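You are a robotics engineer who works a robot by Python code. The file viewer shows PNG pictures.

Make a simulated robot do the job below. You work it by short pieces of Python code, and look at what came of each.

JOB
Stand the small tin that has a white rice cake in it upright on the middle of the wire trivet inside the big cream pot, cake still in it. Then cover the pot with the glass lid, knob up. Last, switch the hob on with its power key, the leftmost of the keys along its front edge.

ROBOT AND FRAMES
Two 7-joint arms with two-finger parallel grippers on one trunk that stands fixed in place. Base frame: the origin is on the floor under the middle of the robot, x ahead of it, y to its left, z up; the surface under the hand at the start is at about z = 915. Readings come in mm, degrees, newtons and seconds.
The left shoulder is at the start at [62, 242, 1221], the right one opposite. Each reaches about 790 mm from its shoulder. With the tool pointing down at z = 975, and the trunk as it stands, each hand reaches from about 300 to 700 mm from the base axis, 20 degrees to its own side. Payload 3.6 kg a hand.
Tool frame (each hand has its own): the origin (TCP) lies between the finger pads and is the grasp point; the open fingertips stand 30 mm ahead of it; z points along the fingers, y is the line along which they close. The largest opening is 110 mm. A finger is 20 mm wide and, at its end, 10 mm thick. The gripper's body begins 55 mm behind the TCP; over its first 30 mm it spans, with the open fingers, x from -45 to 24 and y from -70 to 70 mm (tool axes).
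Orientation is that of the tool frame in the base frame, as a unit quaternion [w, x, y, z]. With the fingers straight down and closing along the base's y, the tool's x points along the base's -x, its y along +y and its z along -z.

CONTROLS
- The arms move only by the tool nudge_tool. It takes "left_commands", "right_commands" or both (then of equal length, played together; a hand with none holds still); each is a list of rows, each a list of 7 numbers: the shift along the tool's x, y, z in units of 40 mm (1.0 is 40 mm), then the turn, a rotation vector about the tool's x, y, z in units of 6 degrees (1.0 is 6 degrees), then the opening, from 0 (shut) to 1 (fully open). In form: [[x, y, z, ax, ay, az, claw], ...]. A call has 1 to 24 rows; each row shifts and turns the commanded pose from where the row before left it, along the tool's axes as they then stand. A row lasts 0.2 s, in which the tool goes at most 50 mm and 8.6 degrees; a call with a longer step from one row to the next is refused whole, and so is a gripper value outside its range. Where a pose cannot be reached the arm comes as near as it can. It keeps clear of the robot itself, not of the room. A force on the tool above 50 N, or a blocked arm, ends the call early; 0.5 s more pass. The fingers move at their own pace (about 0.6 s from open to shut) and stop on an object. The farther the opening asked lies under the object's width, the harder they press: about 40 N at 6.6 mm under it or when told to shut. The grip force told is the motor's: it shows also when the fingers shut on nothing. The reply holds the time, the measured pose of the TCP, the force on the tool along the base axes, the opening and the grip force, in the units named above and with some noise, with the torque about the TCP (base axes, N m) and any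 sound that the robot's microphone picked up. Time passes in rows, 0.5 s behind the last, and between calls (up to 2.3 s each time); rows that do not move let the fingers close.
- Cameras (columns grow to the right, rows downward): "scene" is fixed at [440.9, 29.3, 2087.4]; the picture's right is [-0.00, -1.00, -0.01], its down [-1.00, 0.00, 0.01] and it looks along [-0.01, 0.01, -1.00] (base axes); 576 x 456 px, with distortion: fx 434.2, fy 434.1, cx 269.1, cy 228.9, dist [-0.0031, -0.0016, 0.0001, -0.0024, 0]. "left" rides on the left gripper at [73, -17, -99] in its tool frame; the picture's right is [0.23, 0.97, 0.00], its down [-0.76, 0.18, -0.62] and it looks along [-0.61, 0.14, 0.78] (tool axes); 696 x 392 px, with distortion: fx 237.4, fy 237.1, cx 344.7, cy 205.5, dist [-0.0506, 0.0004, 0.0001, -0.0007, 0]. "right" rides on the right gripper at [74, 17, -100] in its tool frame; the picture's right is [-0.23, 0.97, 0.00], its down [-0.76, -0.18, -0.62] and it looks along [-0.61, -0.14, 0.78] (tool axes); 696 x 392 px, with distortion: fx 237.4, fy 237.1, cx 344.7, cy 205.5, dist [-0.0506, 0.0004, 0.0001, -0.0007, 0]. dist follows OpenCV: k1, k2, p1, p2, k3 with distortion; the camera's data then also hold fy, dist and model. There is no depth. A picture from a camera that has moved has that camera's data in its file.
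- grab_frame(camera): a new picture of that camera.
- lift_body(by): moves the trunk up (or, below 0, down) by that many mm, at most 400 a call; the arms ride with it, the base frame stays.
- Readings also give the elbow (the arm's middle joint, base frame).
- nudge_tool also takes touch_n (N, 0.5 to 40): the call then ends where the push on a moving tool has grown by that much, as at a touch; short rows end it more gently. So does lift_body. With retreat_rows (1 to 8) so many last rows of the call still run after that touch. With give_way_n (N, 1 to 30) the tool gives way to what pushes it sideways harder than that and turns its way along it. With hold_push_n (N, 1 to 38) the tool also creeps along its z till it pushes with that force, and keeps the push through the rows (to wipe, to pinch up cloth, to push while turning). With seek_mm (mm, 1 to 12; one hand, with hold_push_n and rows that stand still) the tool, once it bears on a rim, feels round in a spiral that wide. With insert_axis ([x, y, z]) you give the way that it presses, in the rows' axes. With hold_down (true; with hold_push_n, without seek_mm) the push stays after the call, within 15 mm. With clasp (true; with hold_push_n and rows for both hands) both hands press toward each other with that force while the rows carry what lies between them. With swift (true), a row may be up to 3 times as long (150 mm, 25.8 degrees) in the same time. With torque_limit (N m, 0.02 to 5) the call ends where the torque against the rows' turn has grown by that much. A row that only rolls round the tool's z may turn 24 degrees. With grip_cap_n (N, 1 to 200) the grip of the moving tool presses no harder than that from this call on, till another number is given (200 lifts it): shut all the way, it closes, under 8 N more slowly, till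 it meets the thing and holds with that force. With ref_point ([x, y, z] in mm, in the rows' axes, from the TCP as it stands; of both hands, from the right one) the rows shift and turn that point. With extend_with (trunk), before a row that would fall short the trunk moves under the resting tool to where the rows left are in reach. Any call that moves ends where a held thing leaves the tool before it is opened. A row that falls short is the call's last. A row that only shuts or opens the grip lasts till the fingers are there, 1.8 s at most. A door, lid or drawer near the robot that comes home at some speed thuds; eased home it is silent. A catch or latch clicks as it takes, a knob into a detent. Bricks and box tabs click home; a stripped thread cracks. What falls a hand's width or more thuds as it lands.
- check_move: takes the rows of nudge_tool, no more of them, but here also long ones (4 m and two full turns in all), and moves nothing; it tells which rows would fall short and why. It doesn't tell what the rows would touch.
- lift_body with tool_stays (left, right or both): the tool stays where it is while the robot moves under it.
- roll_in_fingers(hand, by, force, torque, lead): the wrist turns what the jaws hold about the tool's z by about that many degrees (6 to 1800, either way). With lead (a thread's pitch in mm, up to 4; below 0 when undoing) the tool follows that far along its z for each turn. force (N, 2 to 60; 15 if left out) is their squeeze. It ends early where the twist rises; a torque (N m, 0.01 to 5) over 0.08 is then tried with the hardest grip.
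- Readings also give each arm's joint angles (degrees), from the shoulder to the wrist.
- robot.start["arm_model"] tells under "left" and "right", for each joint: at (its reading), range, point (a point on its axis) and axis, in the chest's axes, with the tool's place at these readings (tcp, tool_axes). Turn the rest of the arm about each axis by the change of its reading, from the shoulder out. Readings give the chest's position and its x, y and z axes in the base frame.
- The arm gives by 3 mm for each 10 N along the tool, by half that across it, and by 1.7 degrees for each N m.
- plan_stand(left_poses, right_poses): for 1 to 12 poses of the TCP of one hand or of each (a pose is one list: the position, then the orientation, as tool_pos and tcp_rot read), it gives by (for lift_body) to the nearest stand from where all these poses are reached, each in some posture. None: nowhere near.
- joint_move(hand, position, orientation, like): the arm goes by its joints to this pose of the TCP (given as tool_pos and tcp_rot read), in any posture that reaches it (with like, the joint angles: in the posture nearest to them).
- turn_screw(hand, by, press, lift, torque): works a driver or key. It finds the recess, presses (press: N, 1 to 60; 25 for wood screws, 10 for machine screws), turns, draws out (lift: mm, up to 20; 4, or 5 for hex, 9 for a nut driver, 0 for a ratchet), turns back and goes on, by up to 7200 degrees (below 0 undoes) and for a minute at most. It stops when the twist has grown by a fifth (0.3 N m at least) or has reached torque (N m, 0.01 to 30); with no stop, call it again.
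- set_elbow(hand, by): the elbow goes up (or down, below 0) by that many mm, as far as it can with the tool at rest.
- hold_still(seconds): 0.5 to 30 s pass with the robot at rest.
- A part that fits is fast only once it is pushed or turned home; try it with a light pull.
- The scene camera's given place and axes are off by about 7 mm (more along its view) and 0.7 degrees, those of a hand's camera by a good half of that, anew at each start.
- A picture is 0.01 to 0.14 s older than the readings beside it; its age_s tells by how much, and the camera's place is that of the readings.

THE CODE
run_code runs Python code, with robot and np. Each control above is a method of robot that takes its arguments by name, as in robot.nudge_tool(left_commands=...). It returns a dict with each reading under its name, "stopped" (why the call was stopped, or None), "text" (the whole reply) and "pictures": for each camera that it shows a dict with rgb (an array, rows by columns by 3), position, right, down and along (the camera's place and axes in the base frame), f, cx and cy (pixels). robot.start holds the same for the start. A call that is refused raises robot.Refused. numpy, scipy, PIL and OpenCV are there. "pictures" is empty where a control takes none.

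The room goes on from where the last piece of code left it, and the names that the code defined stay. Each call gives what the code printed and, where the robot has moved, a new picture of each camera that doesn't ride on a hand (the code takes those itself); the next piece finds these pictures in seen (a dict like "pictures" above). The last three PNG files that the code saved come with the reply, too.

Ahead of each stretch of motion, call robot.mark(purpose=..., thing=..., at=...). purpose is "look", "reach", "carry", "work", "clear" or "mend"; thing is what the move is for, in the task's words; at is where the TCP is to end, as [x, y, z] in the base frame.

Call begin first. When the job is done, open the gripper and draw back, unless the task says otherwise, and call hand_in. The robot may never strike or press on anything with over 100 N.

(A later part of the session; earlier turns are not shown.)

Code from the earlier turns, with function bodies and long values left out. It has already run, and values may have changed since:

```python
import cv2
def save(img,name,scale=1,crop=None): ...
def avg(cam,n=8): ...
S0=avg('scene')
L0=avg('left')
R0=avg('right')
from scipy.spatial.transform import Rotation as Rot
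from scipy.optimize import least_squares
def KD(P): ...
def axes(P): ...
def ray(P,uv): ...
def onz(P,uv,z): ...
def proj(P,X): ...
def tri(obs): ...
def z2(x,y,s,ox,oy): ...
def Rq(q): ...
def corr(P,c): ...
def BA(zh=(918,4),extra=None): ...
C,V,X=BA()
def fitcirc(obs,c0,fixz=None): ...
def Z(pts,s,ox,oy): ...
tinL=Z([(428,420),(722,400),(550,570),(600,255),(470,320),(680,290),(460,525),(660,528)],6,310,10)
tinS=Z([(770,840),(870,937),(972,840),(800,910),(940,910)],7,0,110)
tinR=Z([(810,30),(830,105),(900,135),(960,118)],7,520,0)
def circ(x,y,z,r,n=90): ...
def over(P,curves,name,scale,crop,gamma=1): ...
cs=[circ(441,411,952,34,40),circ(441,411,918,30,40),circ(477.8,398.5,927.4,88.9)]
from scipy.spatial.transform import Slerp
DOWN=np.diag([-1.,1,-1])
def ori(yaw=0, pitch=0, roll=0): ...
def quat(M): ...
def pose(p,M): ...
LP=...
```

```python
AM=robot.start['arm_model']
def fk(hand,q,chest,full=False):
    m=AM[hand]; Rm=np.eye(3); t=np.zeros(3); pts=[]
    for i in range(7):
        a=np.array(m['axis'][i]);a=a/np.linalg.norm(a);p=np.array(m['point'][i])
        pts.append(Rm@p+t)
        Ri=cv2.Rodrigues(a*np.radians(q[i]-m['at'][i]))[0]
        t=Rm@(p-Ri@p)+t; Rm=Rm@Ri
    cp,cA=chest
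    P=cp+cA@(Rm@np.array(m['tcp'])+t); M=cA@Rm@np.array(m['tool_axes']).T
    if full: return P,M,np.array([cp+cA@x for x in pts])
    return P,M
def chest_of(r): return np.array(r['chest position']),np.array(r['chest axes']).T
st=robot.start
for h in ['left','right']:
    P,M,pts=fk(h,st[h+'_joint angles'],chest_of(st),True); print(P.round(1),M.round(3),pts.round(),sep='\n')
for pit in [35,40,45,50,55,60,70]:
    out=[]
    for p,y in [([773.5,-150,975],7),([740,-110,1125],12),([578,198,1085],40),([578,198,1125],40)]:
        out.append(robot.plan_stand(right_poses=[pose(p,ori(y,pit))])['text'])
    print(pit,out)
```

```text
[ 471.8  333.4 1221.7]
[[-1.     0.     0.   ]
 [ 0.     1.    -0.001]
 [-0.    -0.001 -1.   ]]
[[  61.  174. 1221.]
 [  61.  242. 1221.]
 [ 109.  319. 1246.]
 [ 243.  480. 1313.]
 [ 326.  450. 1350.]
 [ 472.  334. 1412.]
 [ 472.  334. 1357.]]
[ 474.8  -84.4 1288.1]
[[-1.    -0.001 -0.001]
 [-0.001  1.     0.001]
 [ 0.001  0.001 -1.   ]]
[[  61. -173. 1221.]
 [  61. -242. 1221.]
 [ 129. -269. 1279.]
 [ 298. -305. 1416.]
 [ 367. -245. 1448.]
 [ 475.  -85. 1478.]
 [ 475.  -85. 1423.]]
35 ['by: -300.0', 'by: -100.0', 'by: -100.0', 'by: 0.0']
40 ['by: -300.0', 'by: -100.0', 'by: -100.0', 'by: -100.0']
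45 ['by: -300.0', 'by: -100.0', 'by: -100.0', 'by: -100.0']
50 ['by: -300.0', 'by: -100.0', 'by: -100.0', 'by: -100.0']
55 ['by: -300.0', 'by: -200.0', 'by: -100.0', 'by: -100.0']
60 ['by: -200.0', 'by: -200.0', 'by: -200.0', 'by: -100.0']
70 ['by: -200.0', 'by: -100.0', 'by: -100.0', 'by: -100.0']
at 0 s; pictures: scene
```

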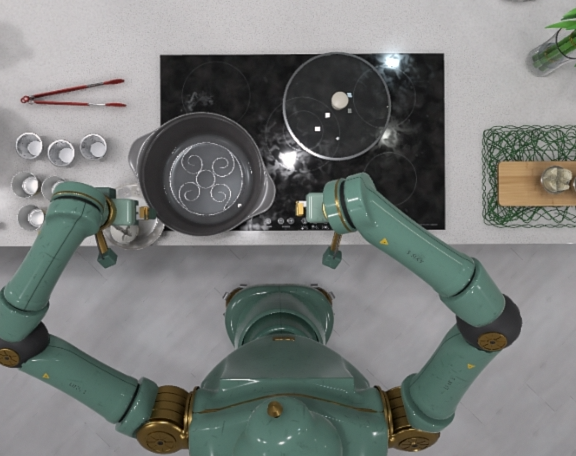

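```python
def ik(hand,p,M,chest,q0,w=0.002):
    rg=np.array(AM[hand]['range'])
    def res(q):
        P,Mq=fk(hand,q,chest)
        return np.r_[P-p,3*np.degrees(Rot.from_matrix(Mq@M.T).as_rotvec()),w*(q-q0)]
    s=least_squares(res,np.clip(q0,rg[:,0]+2.1,rg[:,1]-2.1),bounds=(rg[:,0]+2,rg[:,1]-2),max_nfev=60)
    return s.x,np.linalg.norm(s.fun[:6])
ch=chest_of(st)
q=np.array(st['right_joint angles'])
for j4 in [2,10,20,30,40,50,60]:
    qq=q.copy();qq[3]=j4;pts=fk('right',qq,ch,True)[2];print(j4,np.linalg.norm(pts[5]-pts[1]).round(1))
def simpath(hand,wps,chest,q0,n=6):
    p,M=fk(hand,q0,chest);q=np.array(q0,float);out=[]
    for p2,M2 in wps:
        sl=Slerp([0,1],Rot.from_matrix([M,M2]));em=0
        for t in np.linspace(0,1,n+1)[1:]:
            q,e=ik(hand,p+(np.array(p2)-p)*t,sl(t).as_matrix(),chest,q,0.02);em=max(em,e)
        out.append((q.round(),round(em,1),fk(hand,q,chest,True)[2][3].round()));p,M=np.array(p2,float),M2
    return out
for dz in [-130,-200]:
  for pit in [45,55]:
    c=(ch[0]+[0,0,dz],ch[1])
    print(dz,pit)
    for o in simpath('right',[([760,-152,982],ori(7,pit)),([730,-110,1110],ori(12,pit)),([568,189,1110],ori(40,pit))],c,q): print('  ',o)
```

```text
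2 600.9
10 602.8
20 601.0
30 594.6
40 583.8
50 568.5
60 548.9
-130 45
   (array([ 104.,   16., -101.,   49., -118.,   56., -160.]), np.float64(0.0), array([ 368., -298., 1123.]))
   (array([ 116.,   13.,  -99.,   50., -112.,   69., -170.]), np.float64(0.0), array([ 355., -285., 1190.]))
   (array([ 119.,  -11.,  -92.,   58., -111.,   68., -163.]), np.float64(0.0), array([ 341., -156., 1203.]))
-130 55
   (array([ 102.,   21., -101.,   60., -134.,   48., -141.]), np.float64(0.0), array([ 362., -326., 1114.]))
   (array([ 115.,   20.,  -98.,   63., -123.,   59., -153.]), np.float64(0.0), array([ 351., -319., 1182.]))
   (array([ 117.,   -6.,  -92.,   70., -124.,   59., -147.]), np.float64(0.0), array([ 351., -182., 1195.]))
-200 45
   (array([ 110.,   14., -100.,   44., -113.,   63., -168.]), np.float64(0.0), array([ 364., -287., 1087.]))
   (array([ 129.,    9., -117.,   46.,  -90.,   63., -170.]), np.float64(12.7), array([ 333., -264., 1175.]))
   (array([ 131.,  -14., -101.,   49.,  -90.,   66., -170.]), np.float64(6.9), array([ 309., -138., 1183.]))
-200 55
   (array([ 109.,   20., -100.,   58., -126.,   53., -150.]), np.float64(0.0), array([ 359., -322., 1079.]))
   (array([ 120.,   15.,  -96.,   54., -116.,   65., -165.]), np.float64(0.0), array([ 345., -296., 1142.]))
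   (array([ 123.,   -8.,  -89.,   61., -115.,   63., -158.]), np.float64(0.0), array([ 334., -170., 1157.]))
at 0 s; pictures: none, as the robot has not moved
```

```python
last=dict(robot.start)
def upd(r):
    last.update({k:v for k,v in r.items() if k!='pictures'}); return r
def cur(h): return np.array(last[h+'_tool_pos'],float),Rq(last[h+'_tcp_rot'])
def show(r,h):
    print('t',r['time_s'],'stopped',r['stopped'])
    for k in ['tool_pos','tcp_rot','ft_force','moment','grip_width','grasp_force','joint angles','elbow']: print(' ',k,r.get(h+'_'+k))
    for l in r['text'].splitlines():
        if not l.startswith(('left_','right_','time_s')): print(' ',l)
def rows_from(p,M,poses,claws):
    rows=[]
    for (p2,M2),c in zip(poses,claws):
        d=M.T@(np.array(p2)-p)/40; a=np.degrees(Rot.from_matrix(M.T@M2).as_rotvec())/6
        rows.append([float(v) for v in list(d)+list(a)+[c]]); p,M=np.array(p2,float),M2
    return rows
def bez(ctrl,t):
    c=[np.array(x,float) for x in ctrl]
    while len(c)>1: c=[a*(1-t)+b*t for a,b in zip(c,c[1:])]
    return c[0]
def curve(h,ctrl,M2,n,claw0,claw1=None,start=None,ease=.6,turn=(0,1)):
    p,M=start or cur(h); claw1=claw0 if claw1 is None else claw1
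    ts=np.linspace(0,1,400); pts=np.array([bez([p]+list(ctrl),t) for t in ts])
    s=np.r_[0,np.cumsum(np.linalg.norm(np.diff(pts,axis=0),axis=1))]; s=s/max(s[-1],1e-9)
    u=np.linspace(0,1,n+1)[1:]; u=(1-ease)*u+ease*(3*u**2-2*u**3)
    sl=Slerp([0,1],Rot.from_matrix([M,M2]))
    poses=[(np.array([np.interp(x,s,pts[:,i]) for i in range(3)]),sl(np.clip((x-turn[0])/(turn[1]-turn[0]),0,1)).as_matrix()) for x in u]
    return rows_from(p,M,poses,claw0+(claw1-claw0)*np.clip(u,0,1)),poses
robot.mark(purpose='reach',thing='small tin with the white rice cake',at=[442,411,962])
r=upd(robot.lift_body(by=-120)); print(r['text'])
```

```text
time_s: 2.0
left_tool_pos: [472.6, 334.4, 1102.6]
left_tcp_rot: [0.002, 0.0, 1.0, 0.001]
left_ft_force: [0.3, -0.1, -0.3]
left_moment: [-0.01, 0.02, -0.01]
left_grip_width: 110.0
left_grasp_force: 0.0
left_joint angles: [145.2, 59.3, -108.6, 101.1, 160.8, -130.1, 88.3]
left_elbow: [245.6, 495.6, 1214.5]
right_tool_pos: [475.4, -84.9, 1168.6]
right_tcp_rot: [0.001, -0.001, 1.0, 0.0]
right_ft_force: [0.3, -0.2, 0.0]
right_moment: [0.0, -0.02, -0.03]
right_grip_width: 109.9
right_grasp_force: 0.0
right_joint angles: [145.7, 21.1, -100.6, 85.6, -93.5, 122.1, -158.4]
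right_elbow: [328.3, -328.7, 1297.4]
trunk travel left (down, up): [-217.0, 546.0]
chest position: [83.9, -0.9, 1104.2]
chest axes: [[0.9728, 0.0, -0.2315], [0.0, 1.0, -0.0001], [0.2315, 0.0001, 0.9728]]
at 2 s; pictures: scene
```

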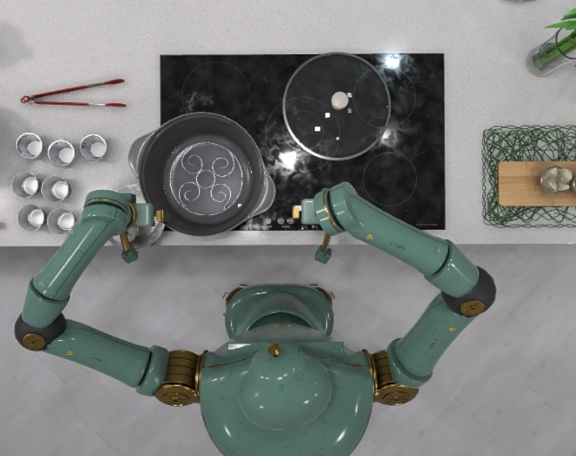

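```python
L1=avg('left');R1=avg('right');S1=avg('scene')
def chk(h,poses,claw=1):
    p,M=cur(h); rows=rows_from(p,M,poses,[claw]*len(poses))
    print(robot.check_move(**{h+'_commands':rows})['text'])
ML=ori(-22)
chk('left',[([442,411,1040],ML),([442,411,962],ML),([442,411,1105],ML),([577,200,1105],ML),([577,200,983],ML)])
for pit in [25,35,45]:
    chk('right',[([735,-155,1030],ori(7,pit)),([765,-151,982],ori(7,pit)),([735,-120,1120],ori(12,pit)),([570,190,1120],ori(40,pit)),([570,190,1085],ori(40,pit))])
over(corr(L1,C['left']),cs+[circ(577.9,197.2,1032.2,150.9),circ(577.4,199.5,938,95.5)],'l.png',2.2,(0,0,696,392))
over(corr(R1,C['right']),[circ(577.9,197.2,1032.2,150.9),circ(773.1,-150.2,919.6,146),circ(774,-150,976,22,20),X['key']],'r.png',2.2,(0,0,696,392))
```

```text
every row is in reach
right hand would fall short: row 1, 2, 3, 4, 5 (row 1: joint 7 at its end (1 is at the shoulder); short by 12.0 mm and 1.0 degrees; another posture of the arm reaches the last pose; with extend_with the robot looks for a place from which the rows are in reach)
right hand would fall short: row 3 (row 3: joint 7 at its end (1 is at the shoulder); short by 11.0 mm and 0.0 degrees; another posture of the arm reaches the last pose; with extend_with the robot looks for a place from which the rows are in reach)
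every row is in reach
at 2 s; pictures: scene, l.png, r.png
```

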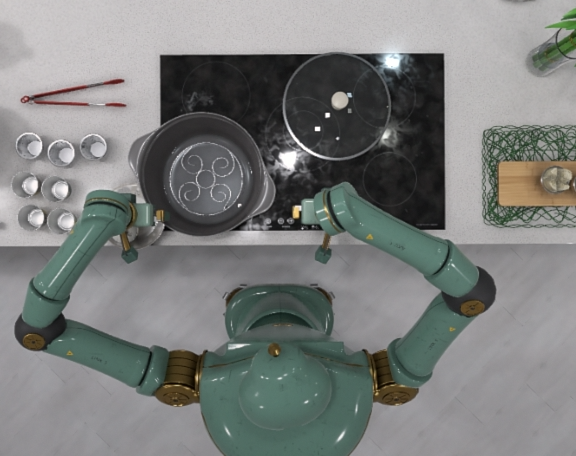

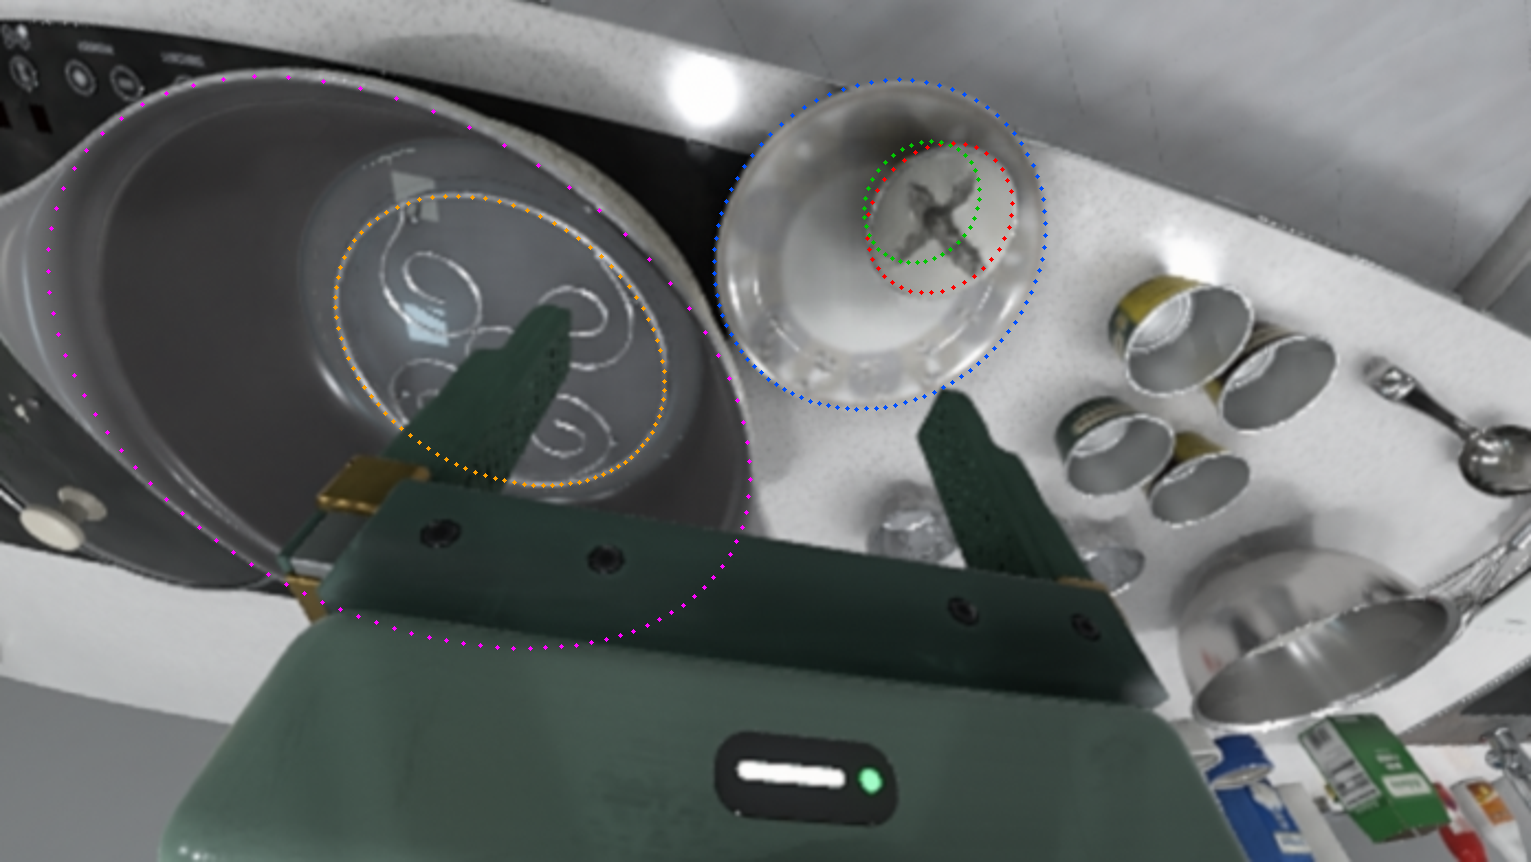

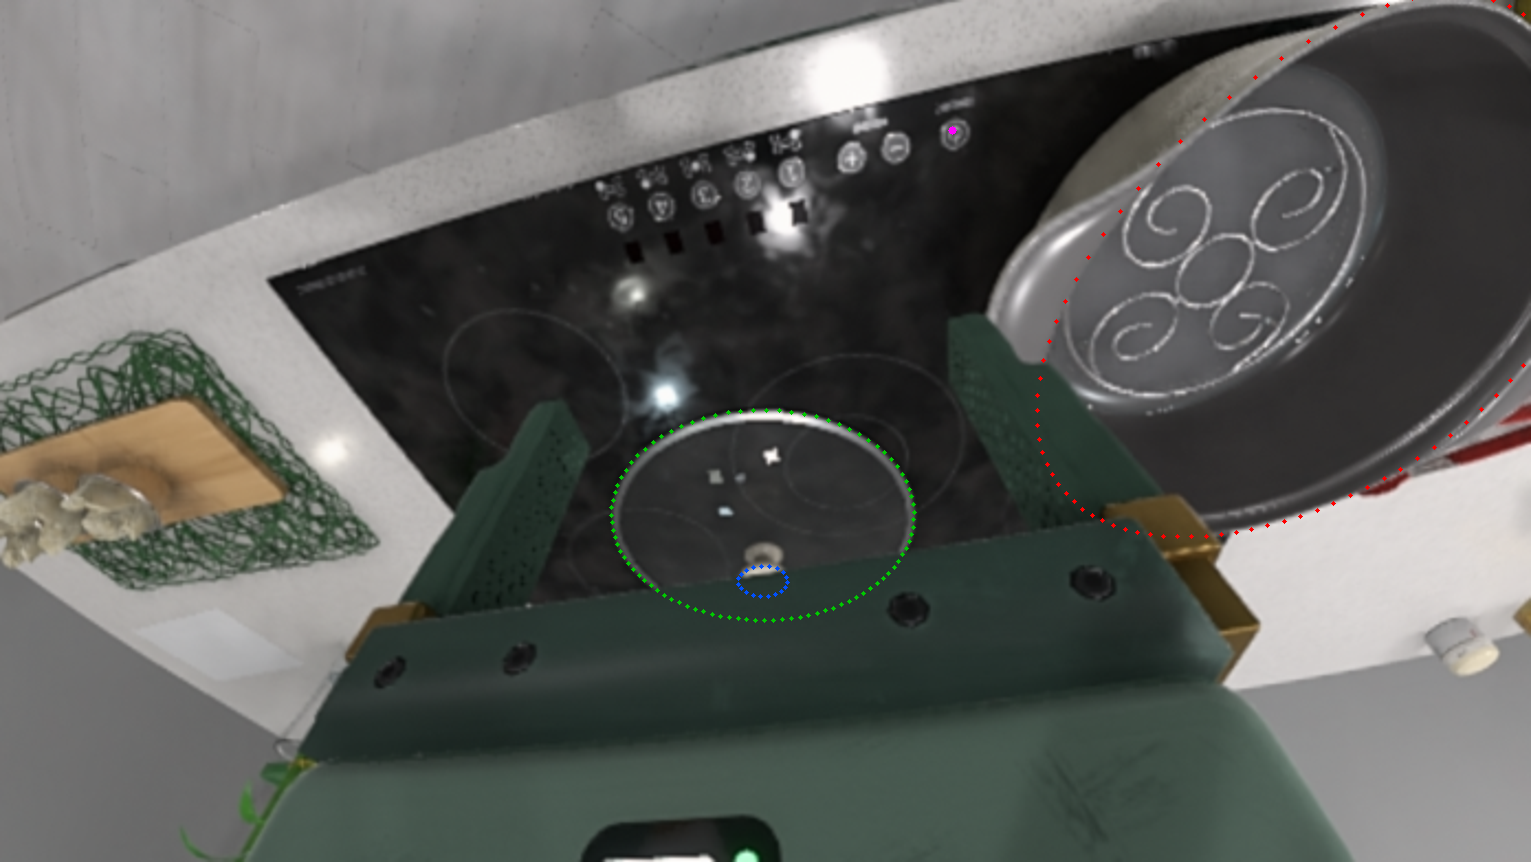

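```python
robot.mark(purpose='reach',thing='small tin with the white rice cake',at=[442,411,962])
rows,ps=curve('left',[[442,411,1095],[442,411,1022]],ML,6,1,.9)
r=upd(robot.nudge_tool(left_commands=rows)); show(r,'left')
cmdL=ps[-1]
L2=avg('left')
over(corr(L2,C['left']),cs,'l.png',5,(200,0,500,260))
save(L2['rgb'],'l2.png',2)
```

```text
t 3.7 stopped None
  tool_pos [442.1, 409.8, 1021.1]
  tcp_rot [-0.001, 0.191, 0.982, -0.004]
  ft_force [0.2, -0.5, 0.5]
  moment [0.02, 0.0, 0.01]
  grip_width 98.6
  grasp_force 0.1
  joint angles [133.5, 76.9, -103.6, 109.3, 148.4, -128.9, 57.3]
  elbow [189.3, 539.7, 1141.3]
  left joints allow a turn about the tool's z of: [250.0, -120.0]
  trunk travel left (down, up): [-217.0, 546.0]
  chest position: [83.6, -0.1, 1103.7]
  chest axes: [[0.9727, 0.0, -0.2322], [0.0, 1.0, -0.0001], [0.2322, 0.0001, 0.9727]]
at 4 s; pictures: scene, l.png, l2.png
```

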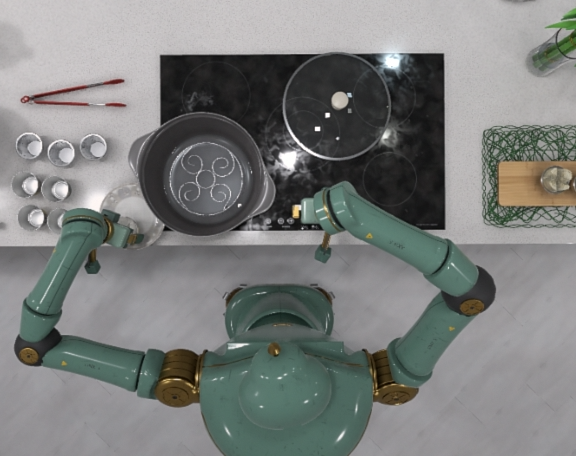

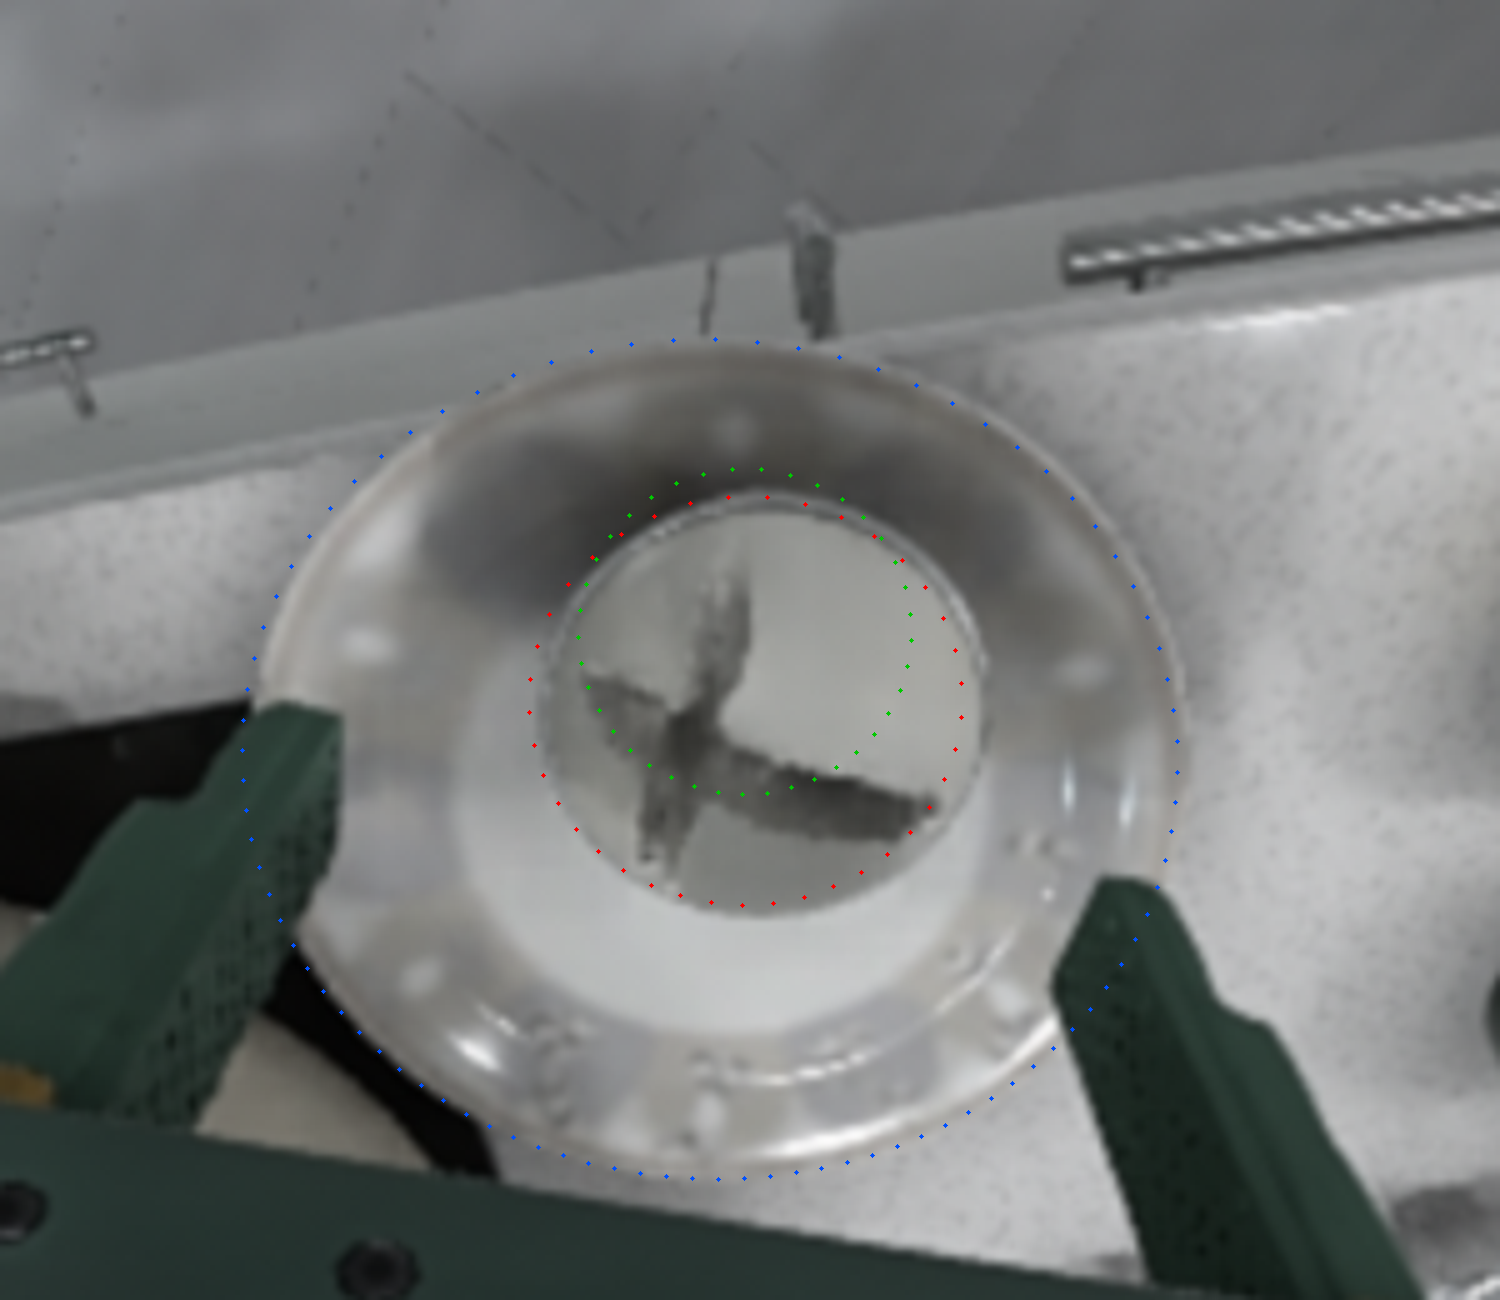

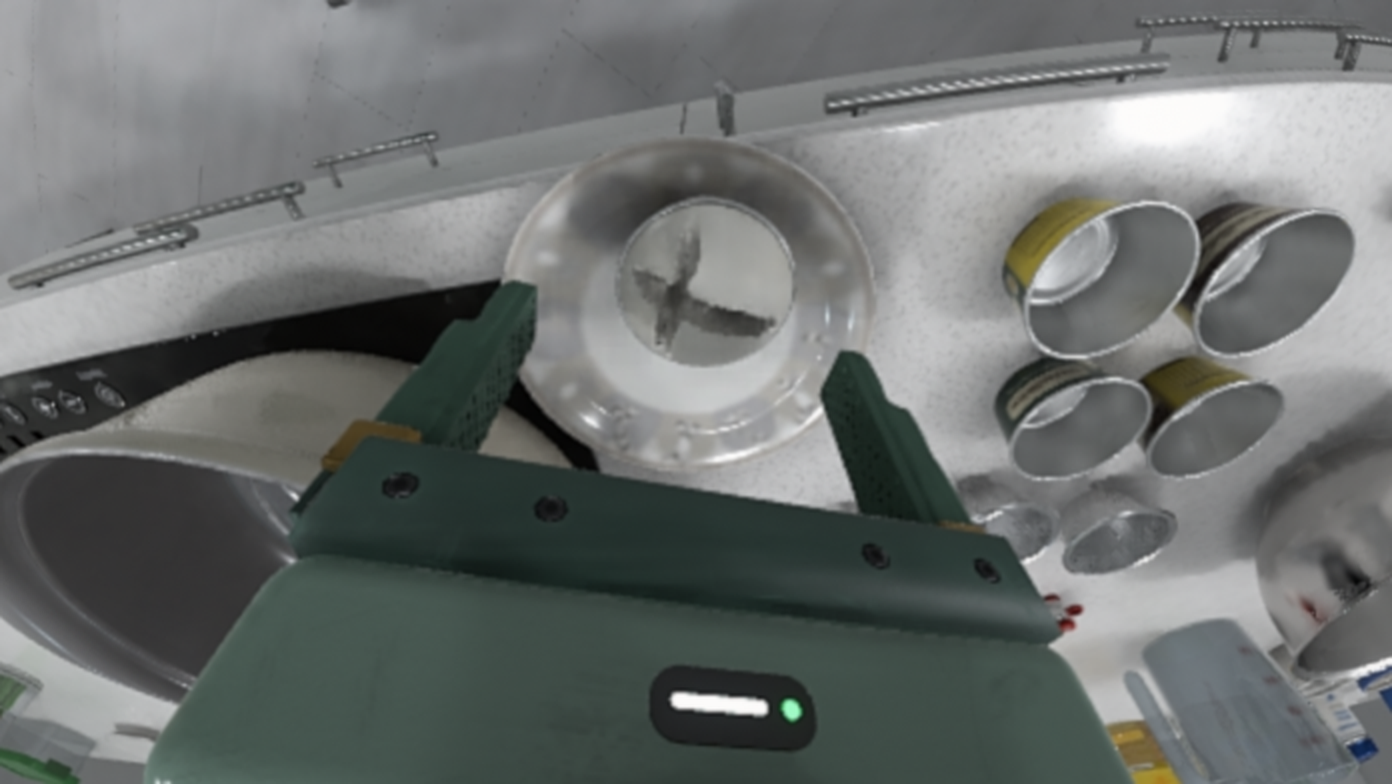

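```python
VL2=corr(L2,C['left']);VL1=corr(L1,C['left'])
tin2=Z([(770,489),(660,520),(580,590),(541,700),(580,825),(660,888),(770,914),(880,884),(960,800),(989,690),(960,590),(880,520)],5,200,0)
for z in [945,952,958]:
    print(z,fitcirc([(VL2,tin2)],[442,411,952,35],z),fitcirc([(L2,tin2)],[442,411,952,35],z)[0])
print(fitcirc([(VL2,tin2),(V['S0'],tinS),(V['L0'],tinL),(V['R0'],tinR)],[442,411,952,35]))
p,M=cur('left');w=98.6/2
tips=np.array([[sx*10,sy*(w+t),30] for sx in(-1,1) for sy in(-1,1) for t in (0,10)])@M.T+p
over(VL2,[tips],'l.png',5,(220,110,500,260))
over(L2,[tips],'l1.png',5,(220,110,500,260))
save(L2['rgb'],'l2.png',7,(485,85,690,250))
```

```text
945 (array([445.2, 413.8, 945. ,  36.7]), array([ 0.3, -0.3, -0.3,  0.1,  0.3, -0.3,  0.2,  0.3, -0.5, -0.1,  0.4,
       -0.1,  0. ])) [447.9 415.2 945.   35.5]
952 (array([442.1, 414.2, 952. ,  35.3]), array([ 0.3, -0.3, -0.3,  0.1,  0.3, -0.3,  0.2,  0.3, -0.5, -0.1,  0.4,
       -0.1,  0. ])) [444.8 415.5 952.   34.1]
958 (array([439.4, 414.4, 958. ,  34.1]), array([ 0.3, -0.3, -0.3,  0.1,  0.3, -0.3,  0.2,  0.2, -0.5, -0.1,  0.3,
       -0.1,  0. ])) [442.2 415.8 958.   32.9]
(array([442.5, 413.3, 950.4,  35.7]), array([ 0.1, -0.9, -1.1, -0.8, -0.5, -0.7,  0.2,  0.7,  0.2,  0.5,  0.8,
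        0. ,  0.8,  0.6,  3.4,  0.7,  1.9,  0.5, -1.1, -0.4, -0.7, -0.3,
       -1.3,  0.1, -1. , -1.1, -0.5, -0.6,  0.4]))
at 4 s; pictures: l.png, l1.png, l2.png
```

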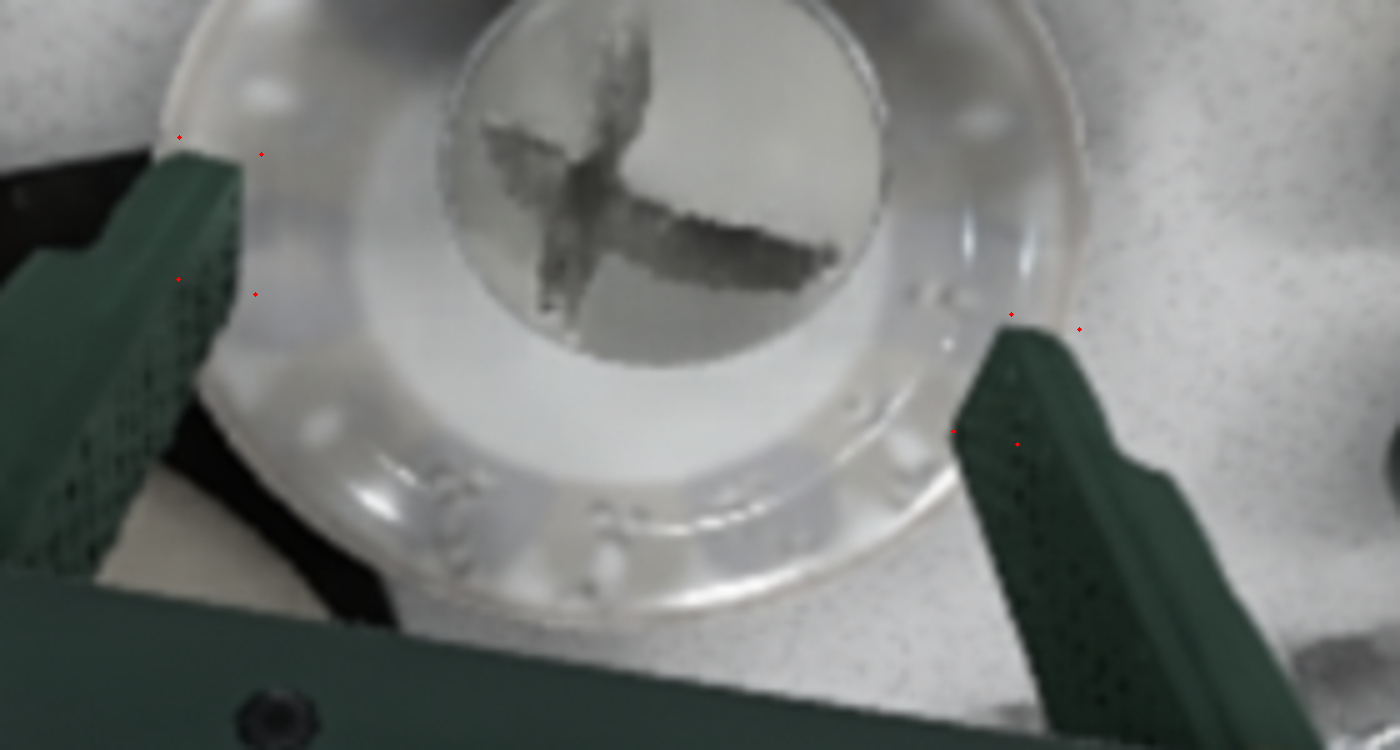

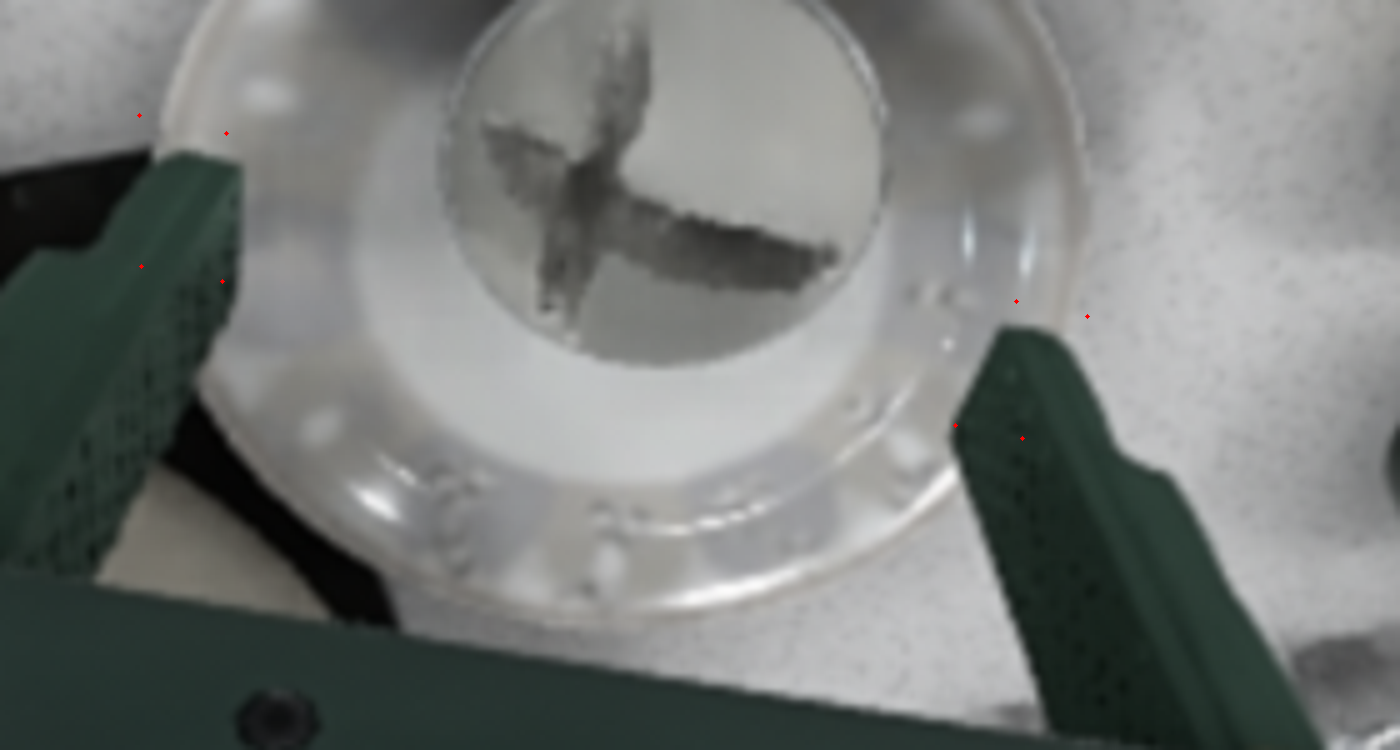

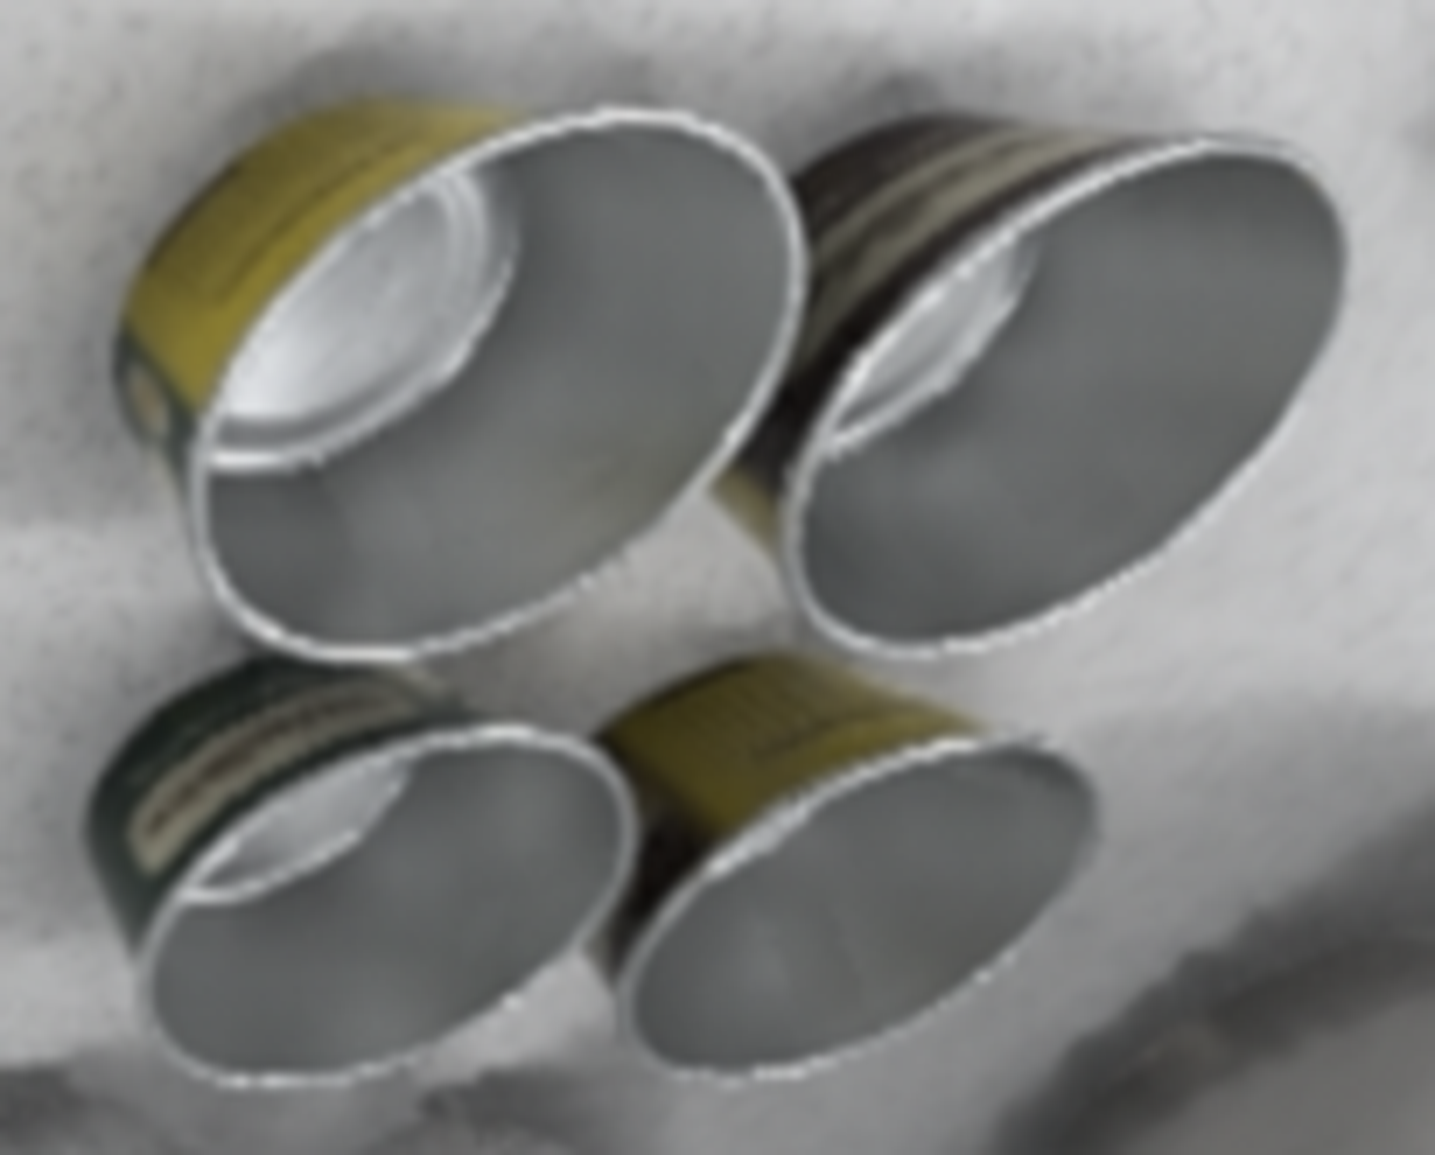

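```python
G=np.array([443.3,415.3,963])
robot.mark(purpose='reach',thing='small tin with the white rice cake',at=G.tolist())
rows,ps=curve('left',[[443.3,415.3,1000],G],ML,5,.9,.85,start=cmdL,ease=.9)
rows+=[[0,0,0,0,0,0,.85],[0,0,0,0,0,0,0]]
r=upd(robot.nudge_tool(left_commands=rows,grip_cap_n=14)); show(r,'left')
cmdL=ps[-1]
L3=avg('left',4)
over(corr(L3,C['left']),[circ(443,414.5,952,35,40)],'l.png',2.2,(0,0,696,392))
```

```text
t 7.6 stopped None
  tool_pos [443.6, 413.6, 962.3]
  tcp_rot [-0.002, 0.191, 0.981, -0.001]
  ft_force [0.8, -0.1, -0.3]
  moment [0.03, 0.02, 0.02]
  grip_width 69.4
  grasp_force 11.1
  joint angles [124.3, 79.3, -103.4, 111.8, 135.7, -117.2, 49.7]
  elbow [186.3, 541.5, 1121.9]
  left joints allow a turn about the tool's z of: [220.0, -120.0]
  trunk travel left (down, up): [-217.0, 546.0]
  chest position: [83.7, -0.0, 1103.7]
  chest axes: [[0.9726, -0.0001, -0.2324], [0.0, 1.0, -0.0002], [0.2324, 0.0002, 0.9726]]
at 8 s; pictures: scene, l.png
```

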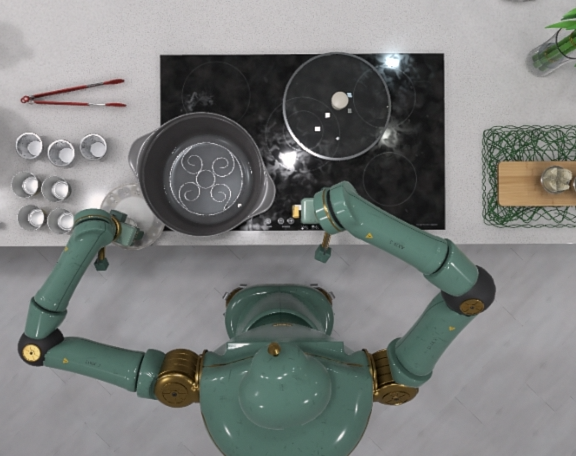

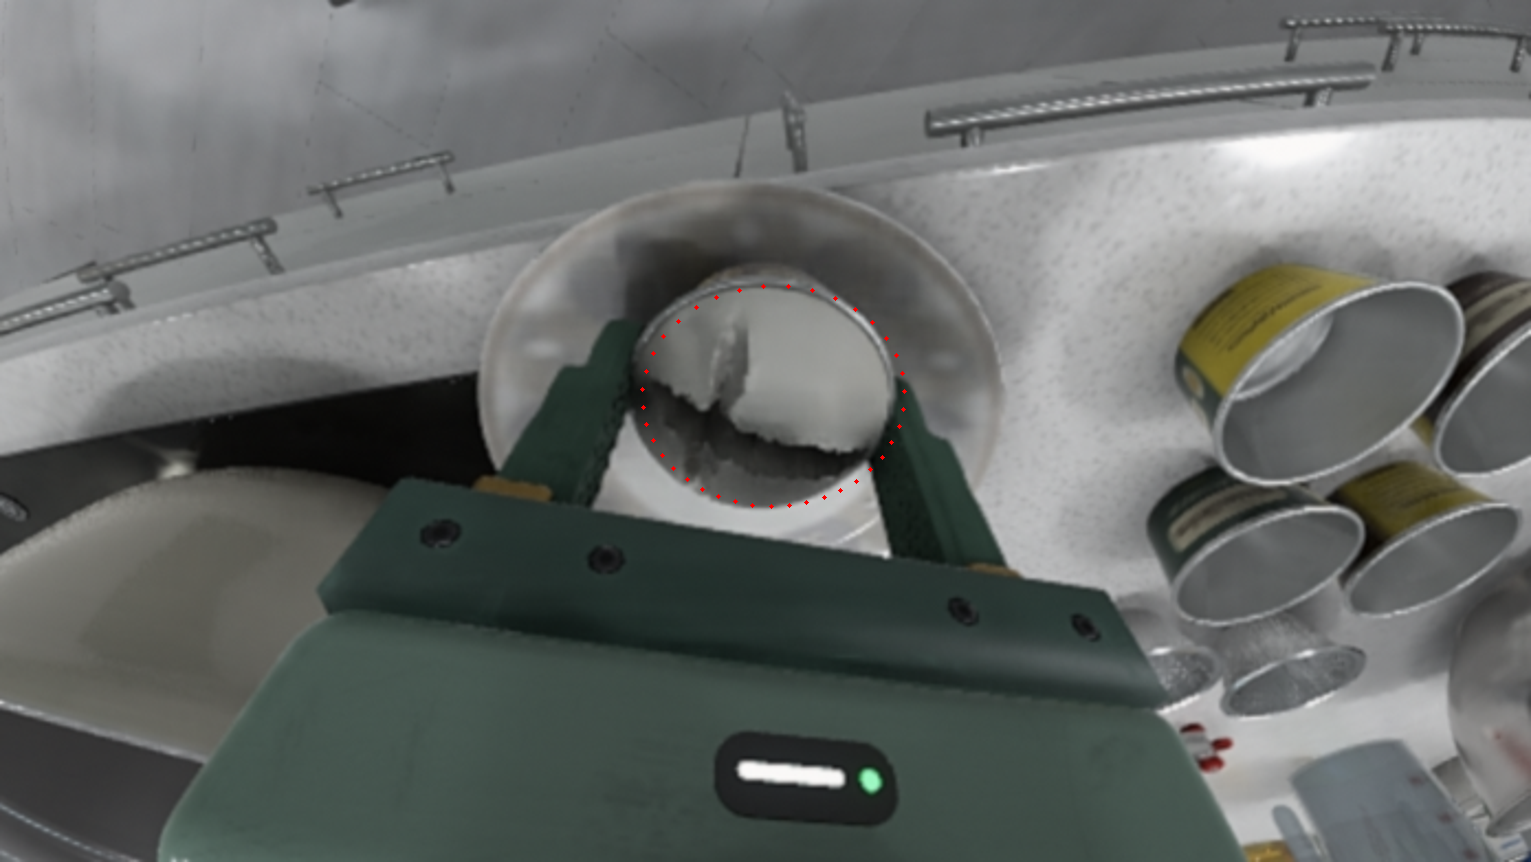

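```python
T=np.array([577.5,200.5,984])
rows,ps=curve('left',[[443,415,1130],[450,404,1135],[570,212,1170],[577.5,200.5,1110],[577.5,200.5,1025]],ML,17,0,0,start=cmdL,ease=.8)
ok=True
for p,M in ps:
    d=np.hypot(p[0]-578,p[1]-197); print(p.round(),round(d))
    if 90<d<200 and p[2]<1096: ok=False
print(ok,max(np.linalg.norm(x[:3])*40 for x in rows))
if ok:
    robot.mark(purpose='carry',thing='small tin with the white rice cake',at=T.tolist())
    r=upd(robot.nudge_tool(left_commands=rows)); show(r,'left'); cmdL=ps[-1]
    L4=avg('left')
    p,M=cur('left')
    over(corr(L4,C['left']),[circ(p[0],p[1],p[2]-10,35,40),circ(577.4,199.5,938,95.5),circ(576.5,200.5,938,24.4,30),circ(577.9,197.2,1032.2,150.9)],'l.png',3,(100,0,600,300))
```

```text
[443. 415. 972.] 256
[443. 415. 987.] 256
[ 444.  414. 1008.] 256
[ 445.  413. 1033.] 253
[ 448.  407. 1061.] 247
[ 456.  394. 1090.] 232
[ 470.  372. 1112.] 206
[ 487.  344. 1126.] 173
[ 506.  314. 1132.] 137
[ 525.  284. 1132.] 102
[ 543.  255. 1126.] 68
[ 559.  230. 1113.] 38
[ 570.  213. 1092.] 18
[ 575.  204. 1069.] 8
[ 577.  201. 1049.] 4
[ 577.  201. 1034.] 4
[ 578.  200. 1025.] 4
True 36.148323983705765
t 11.4 stopped None
  tool_pos [576.7, 199.6, 1025.1]
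  tcp_rot [-0.001, 0.191, 0.981, 0.0]
  ft_force [-0.7, 0.5, -1.4]
  moment [-0.03, 0.0, 0.02]
  grip_width 69.4
  grasp_force 11.5
  joint angles [129.0, 32.9, -108.8, 82.5, 146.3, -107.9, 58.4]
  elbow [356.5, 388.4, 1209.8]
  left joints allow a turn about the tool's z of: [270.0, -130.0]
  trunk travel left (down, up): [-217.0, 546.0]
  chest position: [83.7, -0.1, 1104.1]
  chest axes: [[0.9727, 0.0, -0.232], [0.0, 1.0, -0.0001], [0.232, 0.0001, 0.9727]]
at 11 s; pictures: scene, l.png
```

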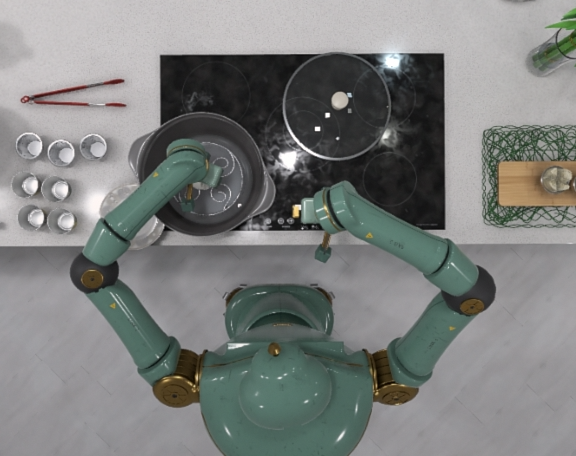

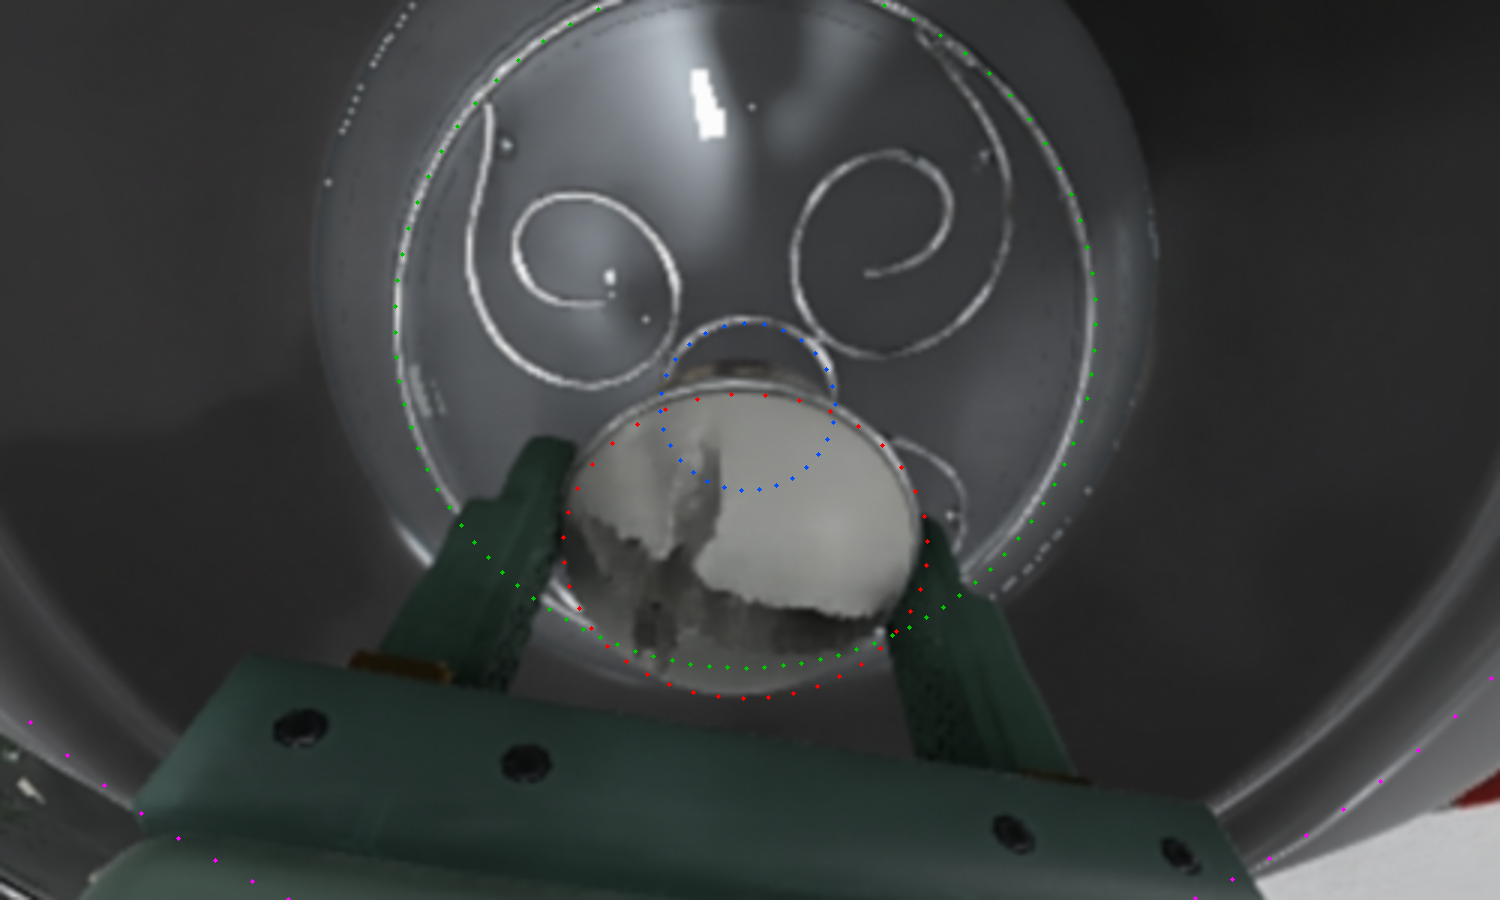

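```python
zs=[1020,1015,1010,1005,1000,996,993]+list(np.arange(991,973,-2.))
ps=[(np.array([577.5+.8*min(1,(i+1)/4),200.5+1*min(1,(i+1)/4),z]),ML) for i,z in enumerate(zs)]
rows=rows_from(*cmdL,ps,[0]*len(ps))
robot.mark(purpose='carry',thing='small tin with the white rice cake',at=[577.5,200.5,986])
r=upd(robot.nudge_tool(left_commands=rows,touch_n=2.5)); show(r,'left')
L5=avg('left',4)
p,M=cur('left')
over(corr(L5,C['left']),[circ(p[0],p[1],p[2]-10,35,40),circ(577.4,199.5,938,95.5),circ(576.5,200.5,938,24.4,30),circ(577.9,197.2,1032.2,150.9)],'l.png',2.2,(0,0,696,392))
```

```text
t 14.6 stopped stopped in row 13 (left hand): the force on the tool changed by as much as was asked; the commanded pose now lies on the row's line, as far along as the tool got
  tool_pos [576.9, 200.9, 985.1]
  tcp_rot [-0.002, 0.191, 0.981, -0.001]
  ft_force [1.1, 0.2, -1.1]
  moment [0.0, 0.01, 0.03]
  grip_width 69.4
  grasp_force 11.6
  joint angles [124.5, 34.1, -108.7, 85.0, 140.4, -103.2, 57.5]
  elbow [361.7, 394.2, 1190.1]
  left joints allow a turn about the tool's z of: [270.0, -140.0]
  trunk travel left (down, up): [-217.0, 546.0]
  chest position: [83.6, -0.1, 1104.0]
  chest axes: [[0.9727, 0.0, -0.2319], [0.0, 1.0, -0.0001], [0.2319, 0.0001, 0.9727]]
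  stopped in row 13 (left hand): the force on the tool changed by as much as was asked; the commanded pose now lies on the row's line, as far along as the tool got
at 15 s; pictures: scene, l.png
```

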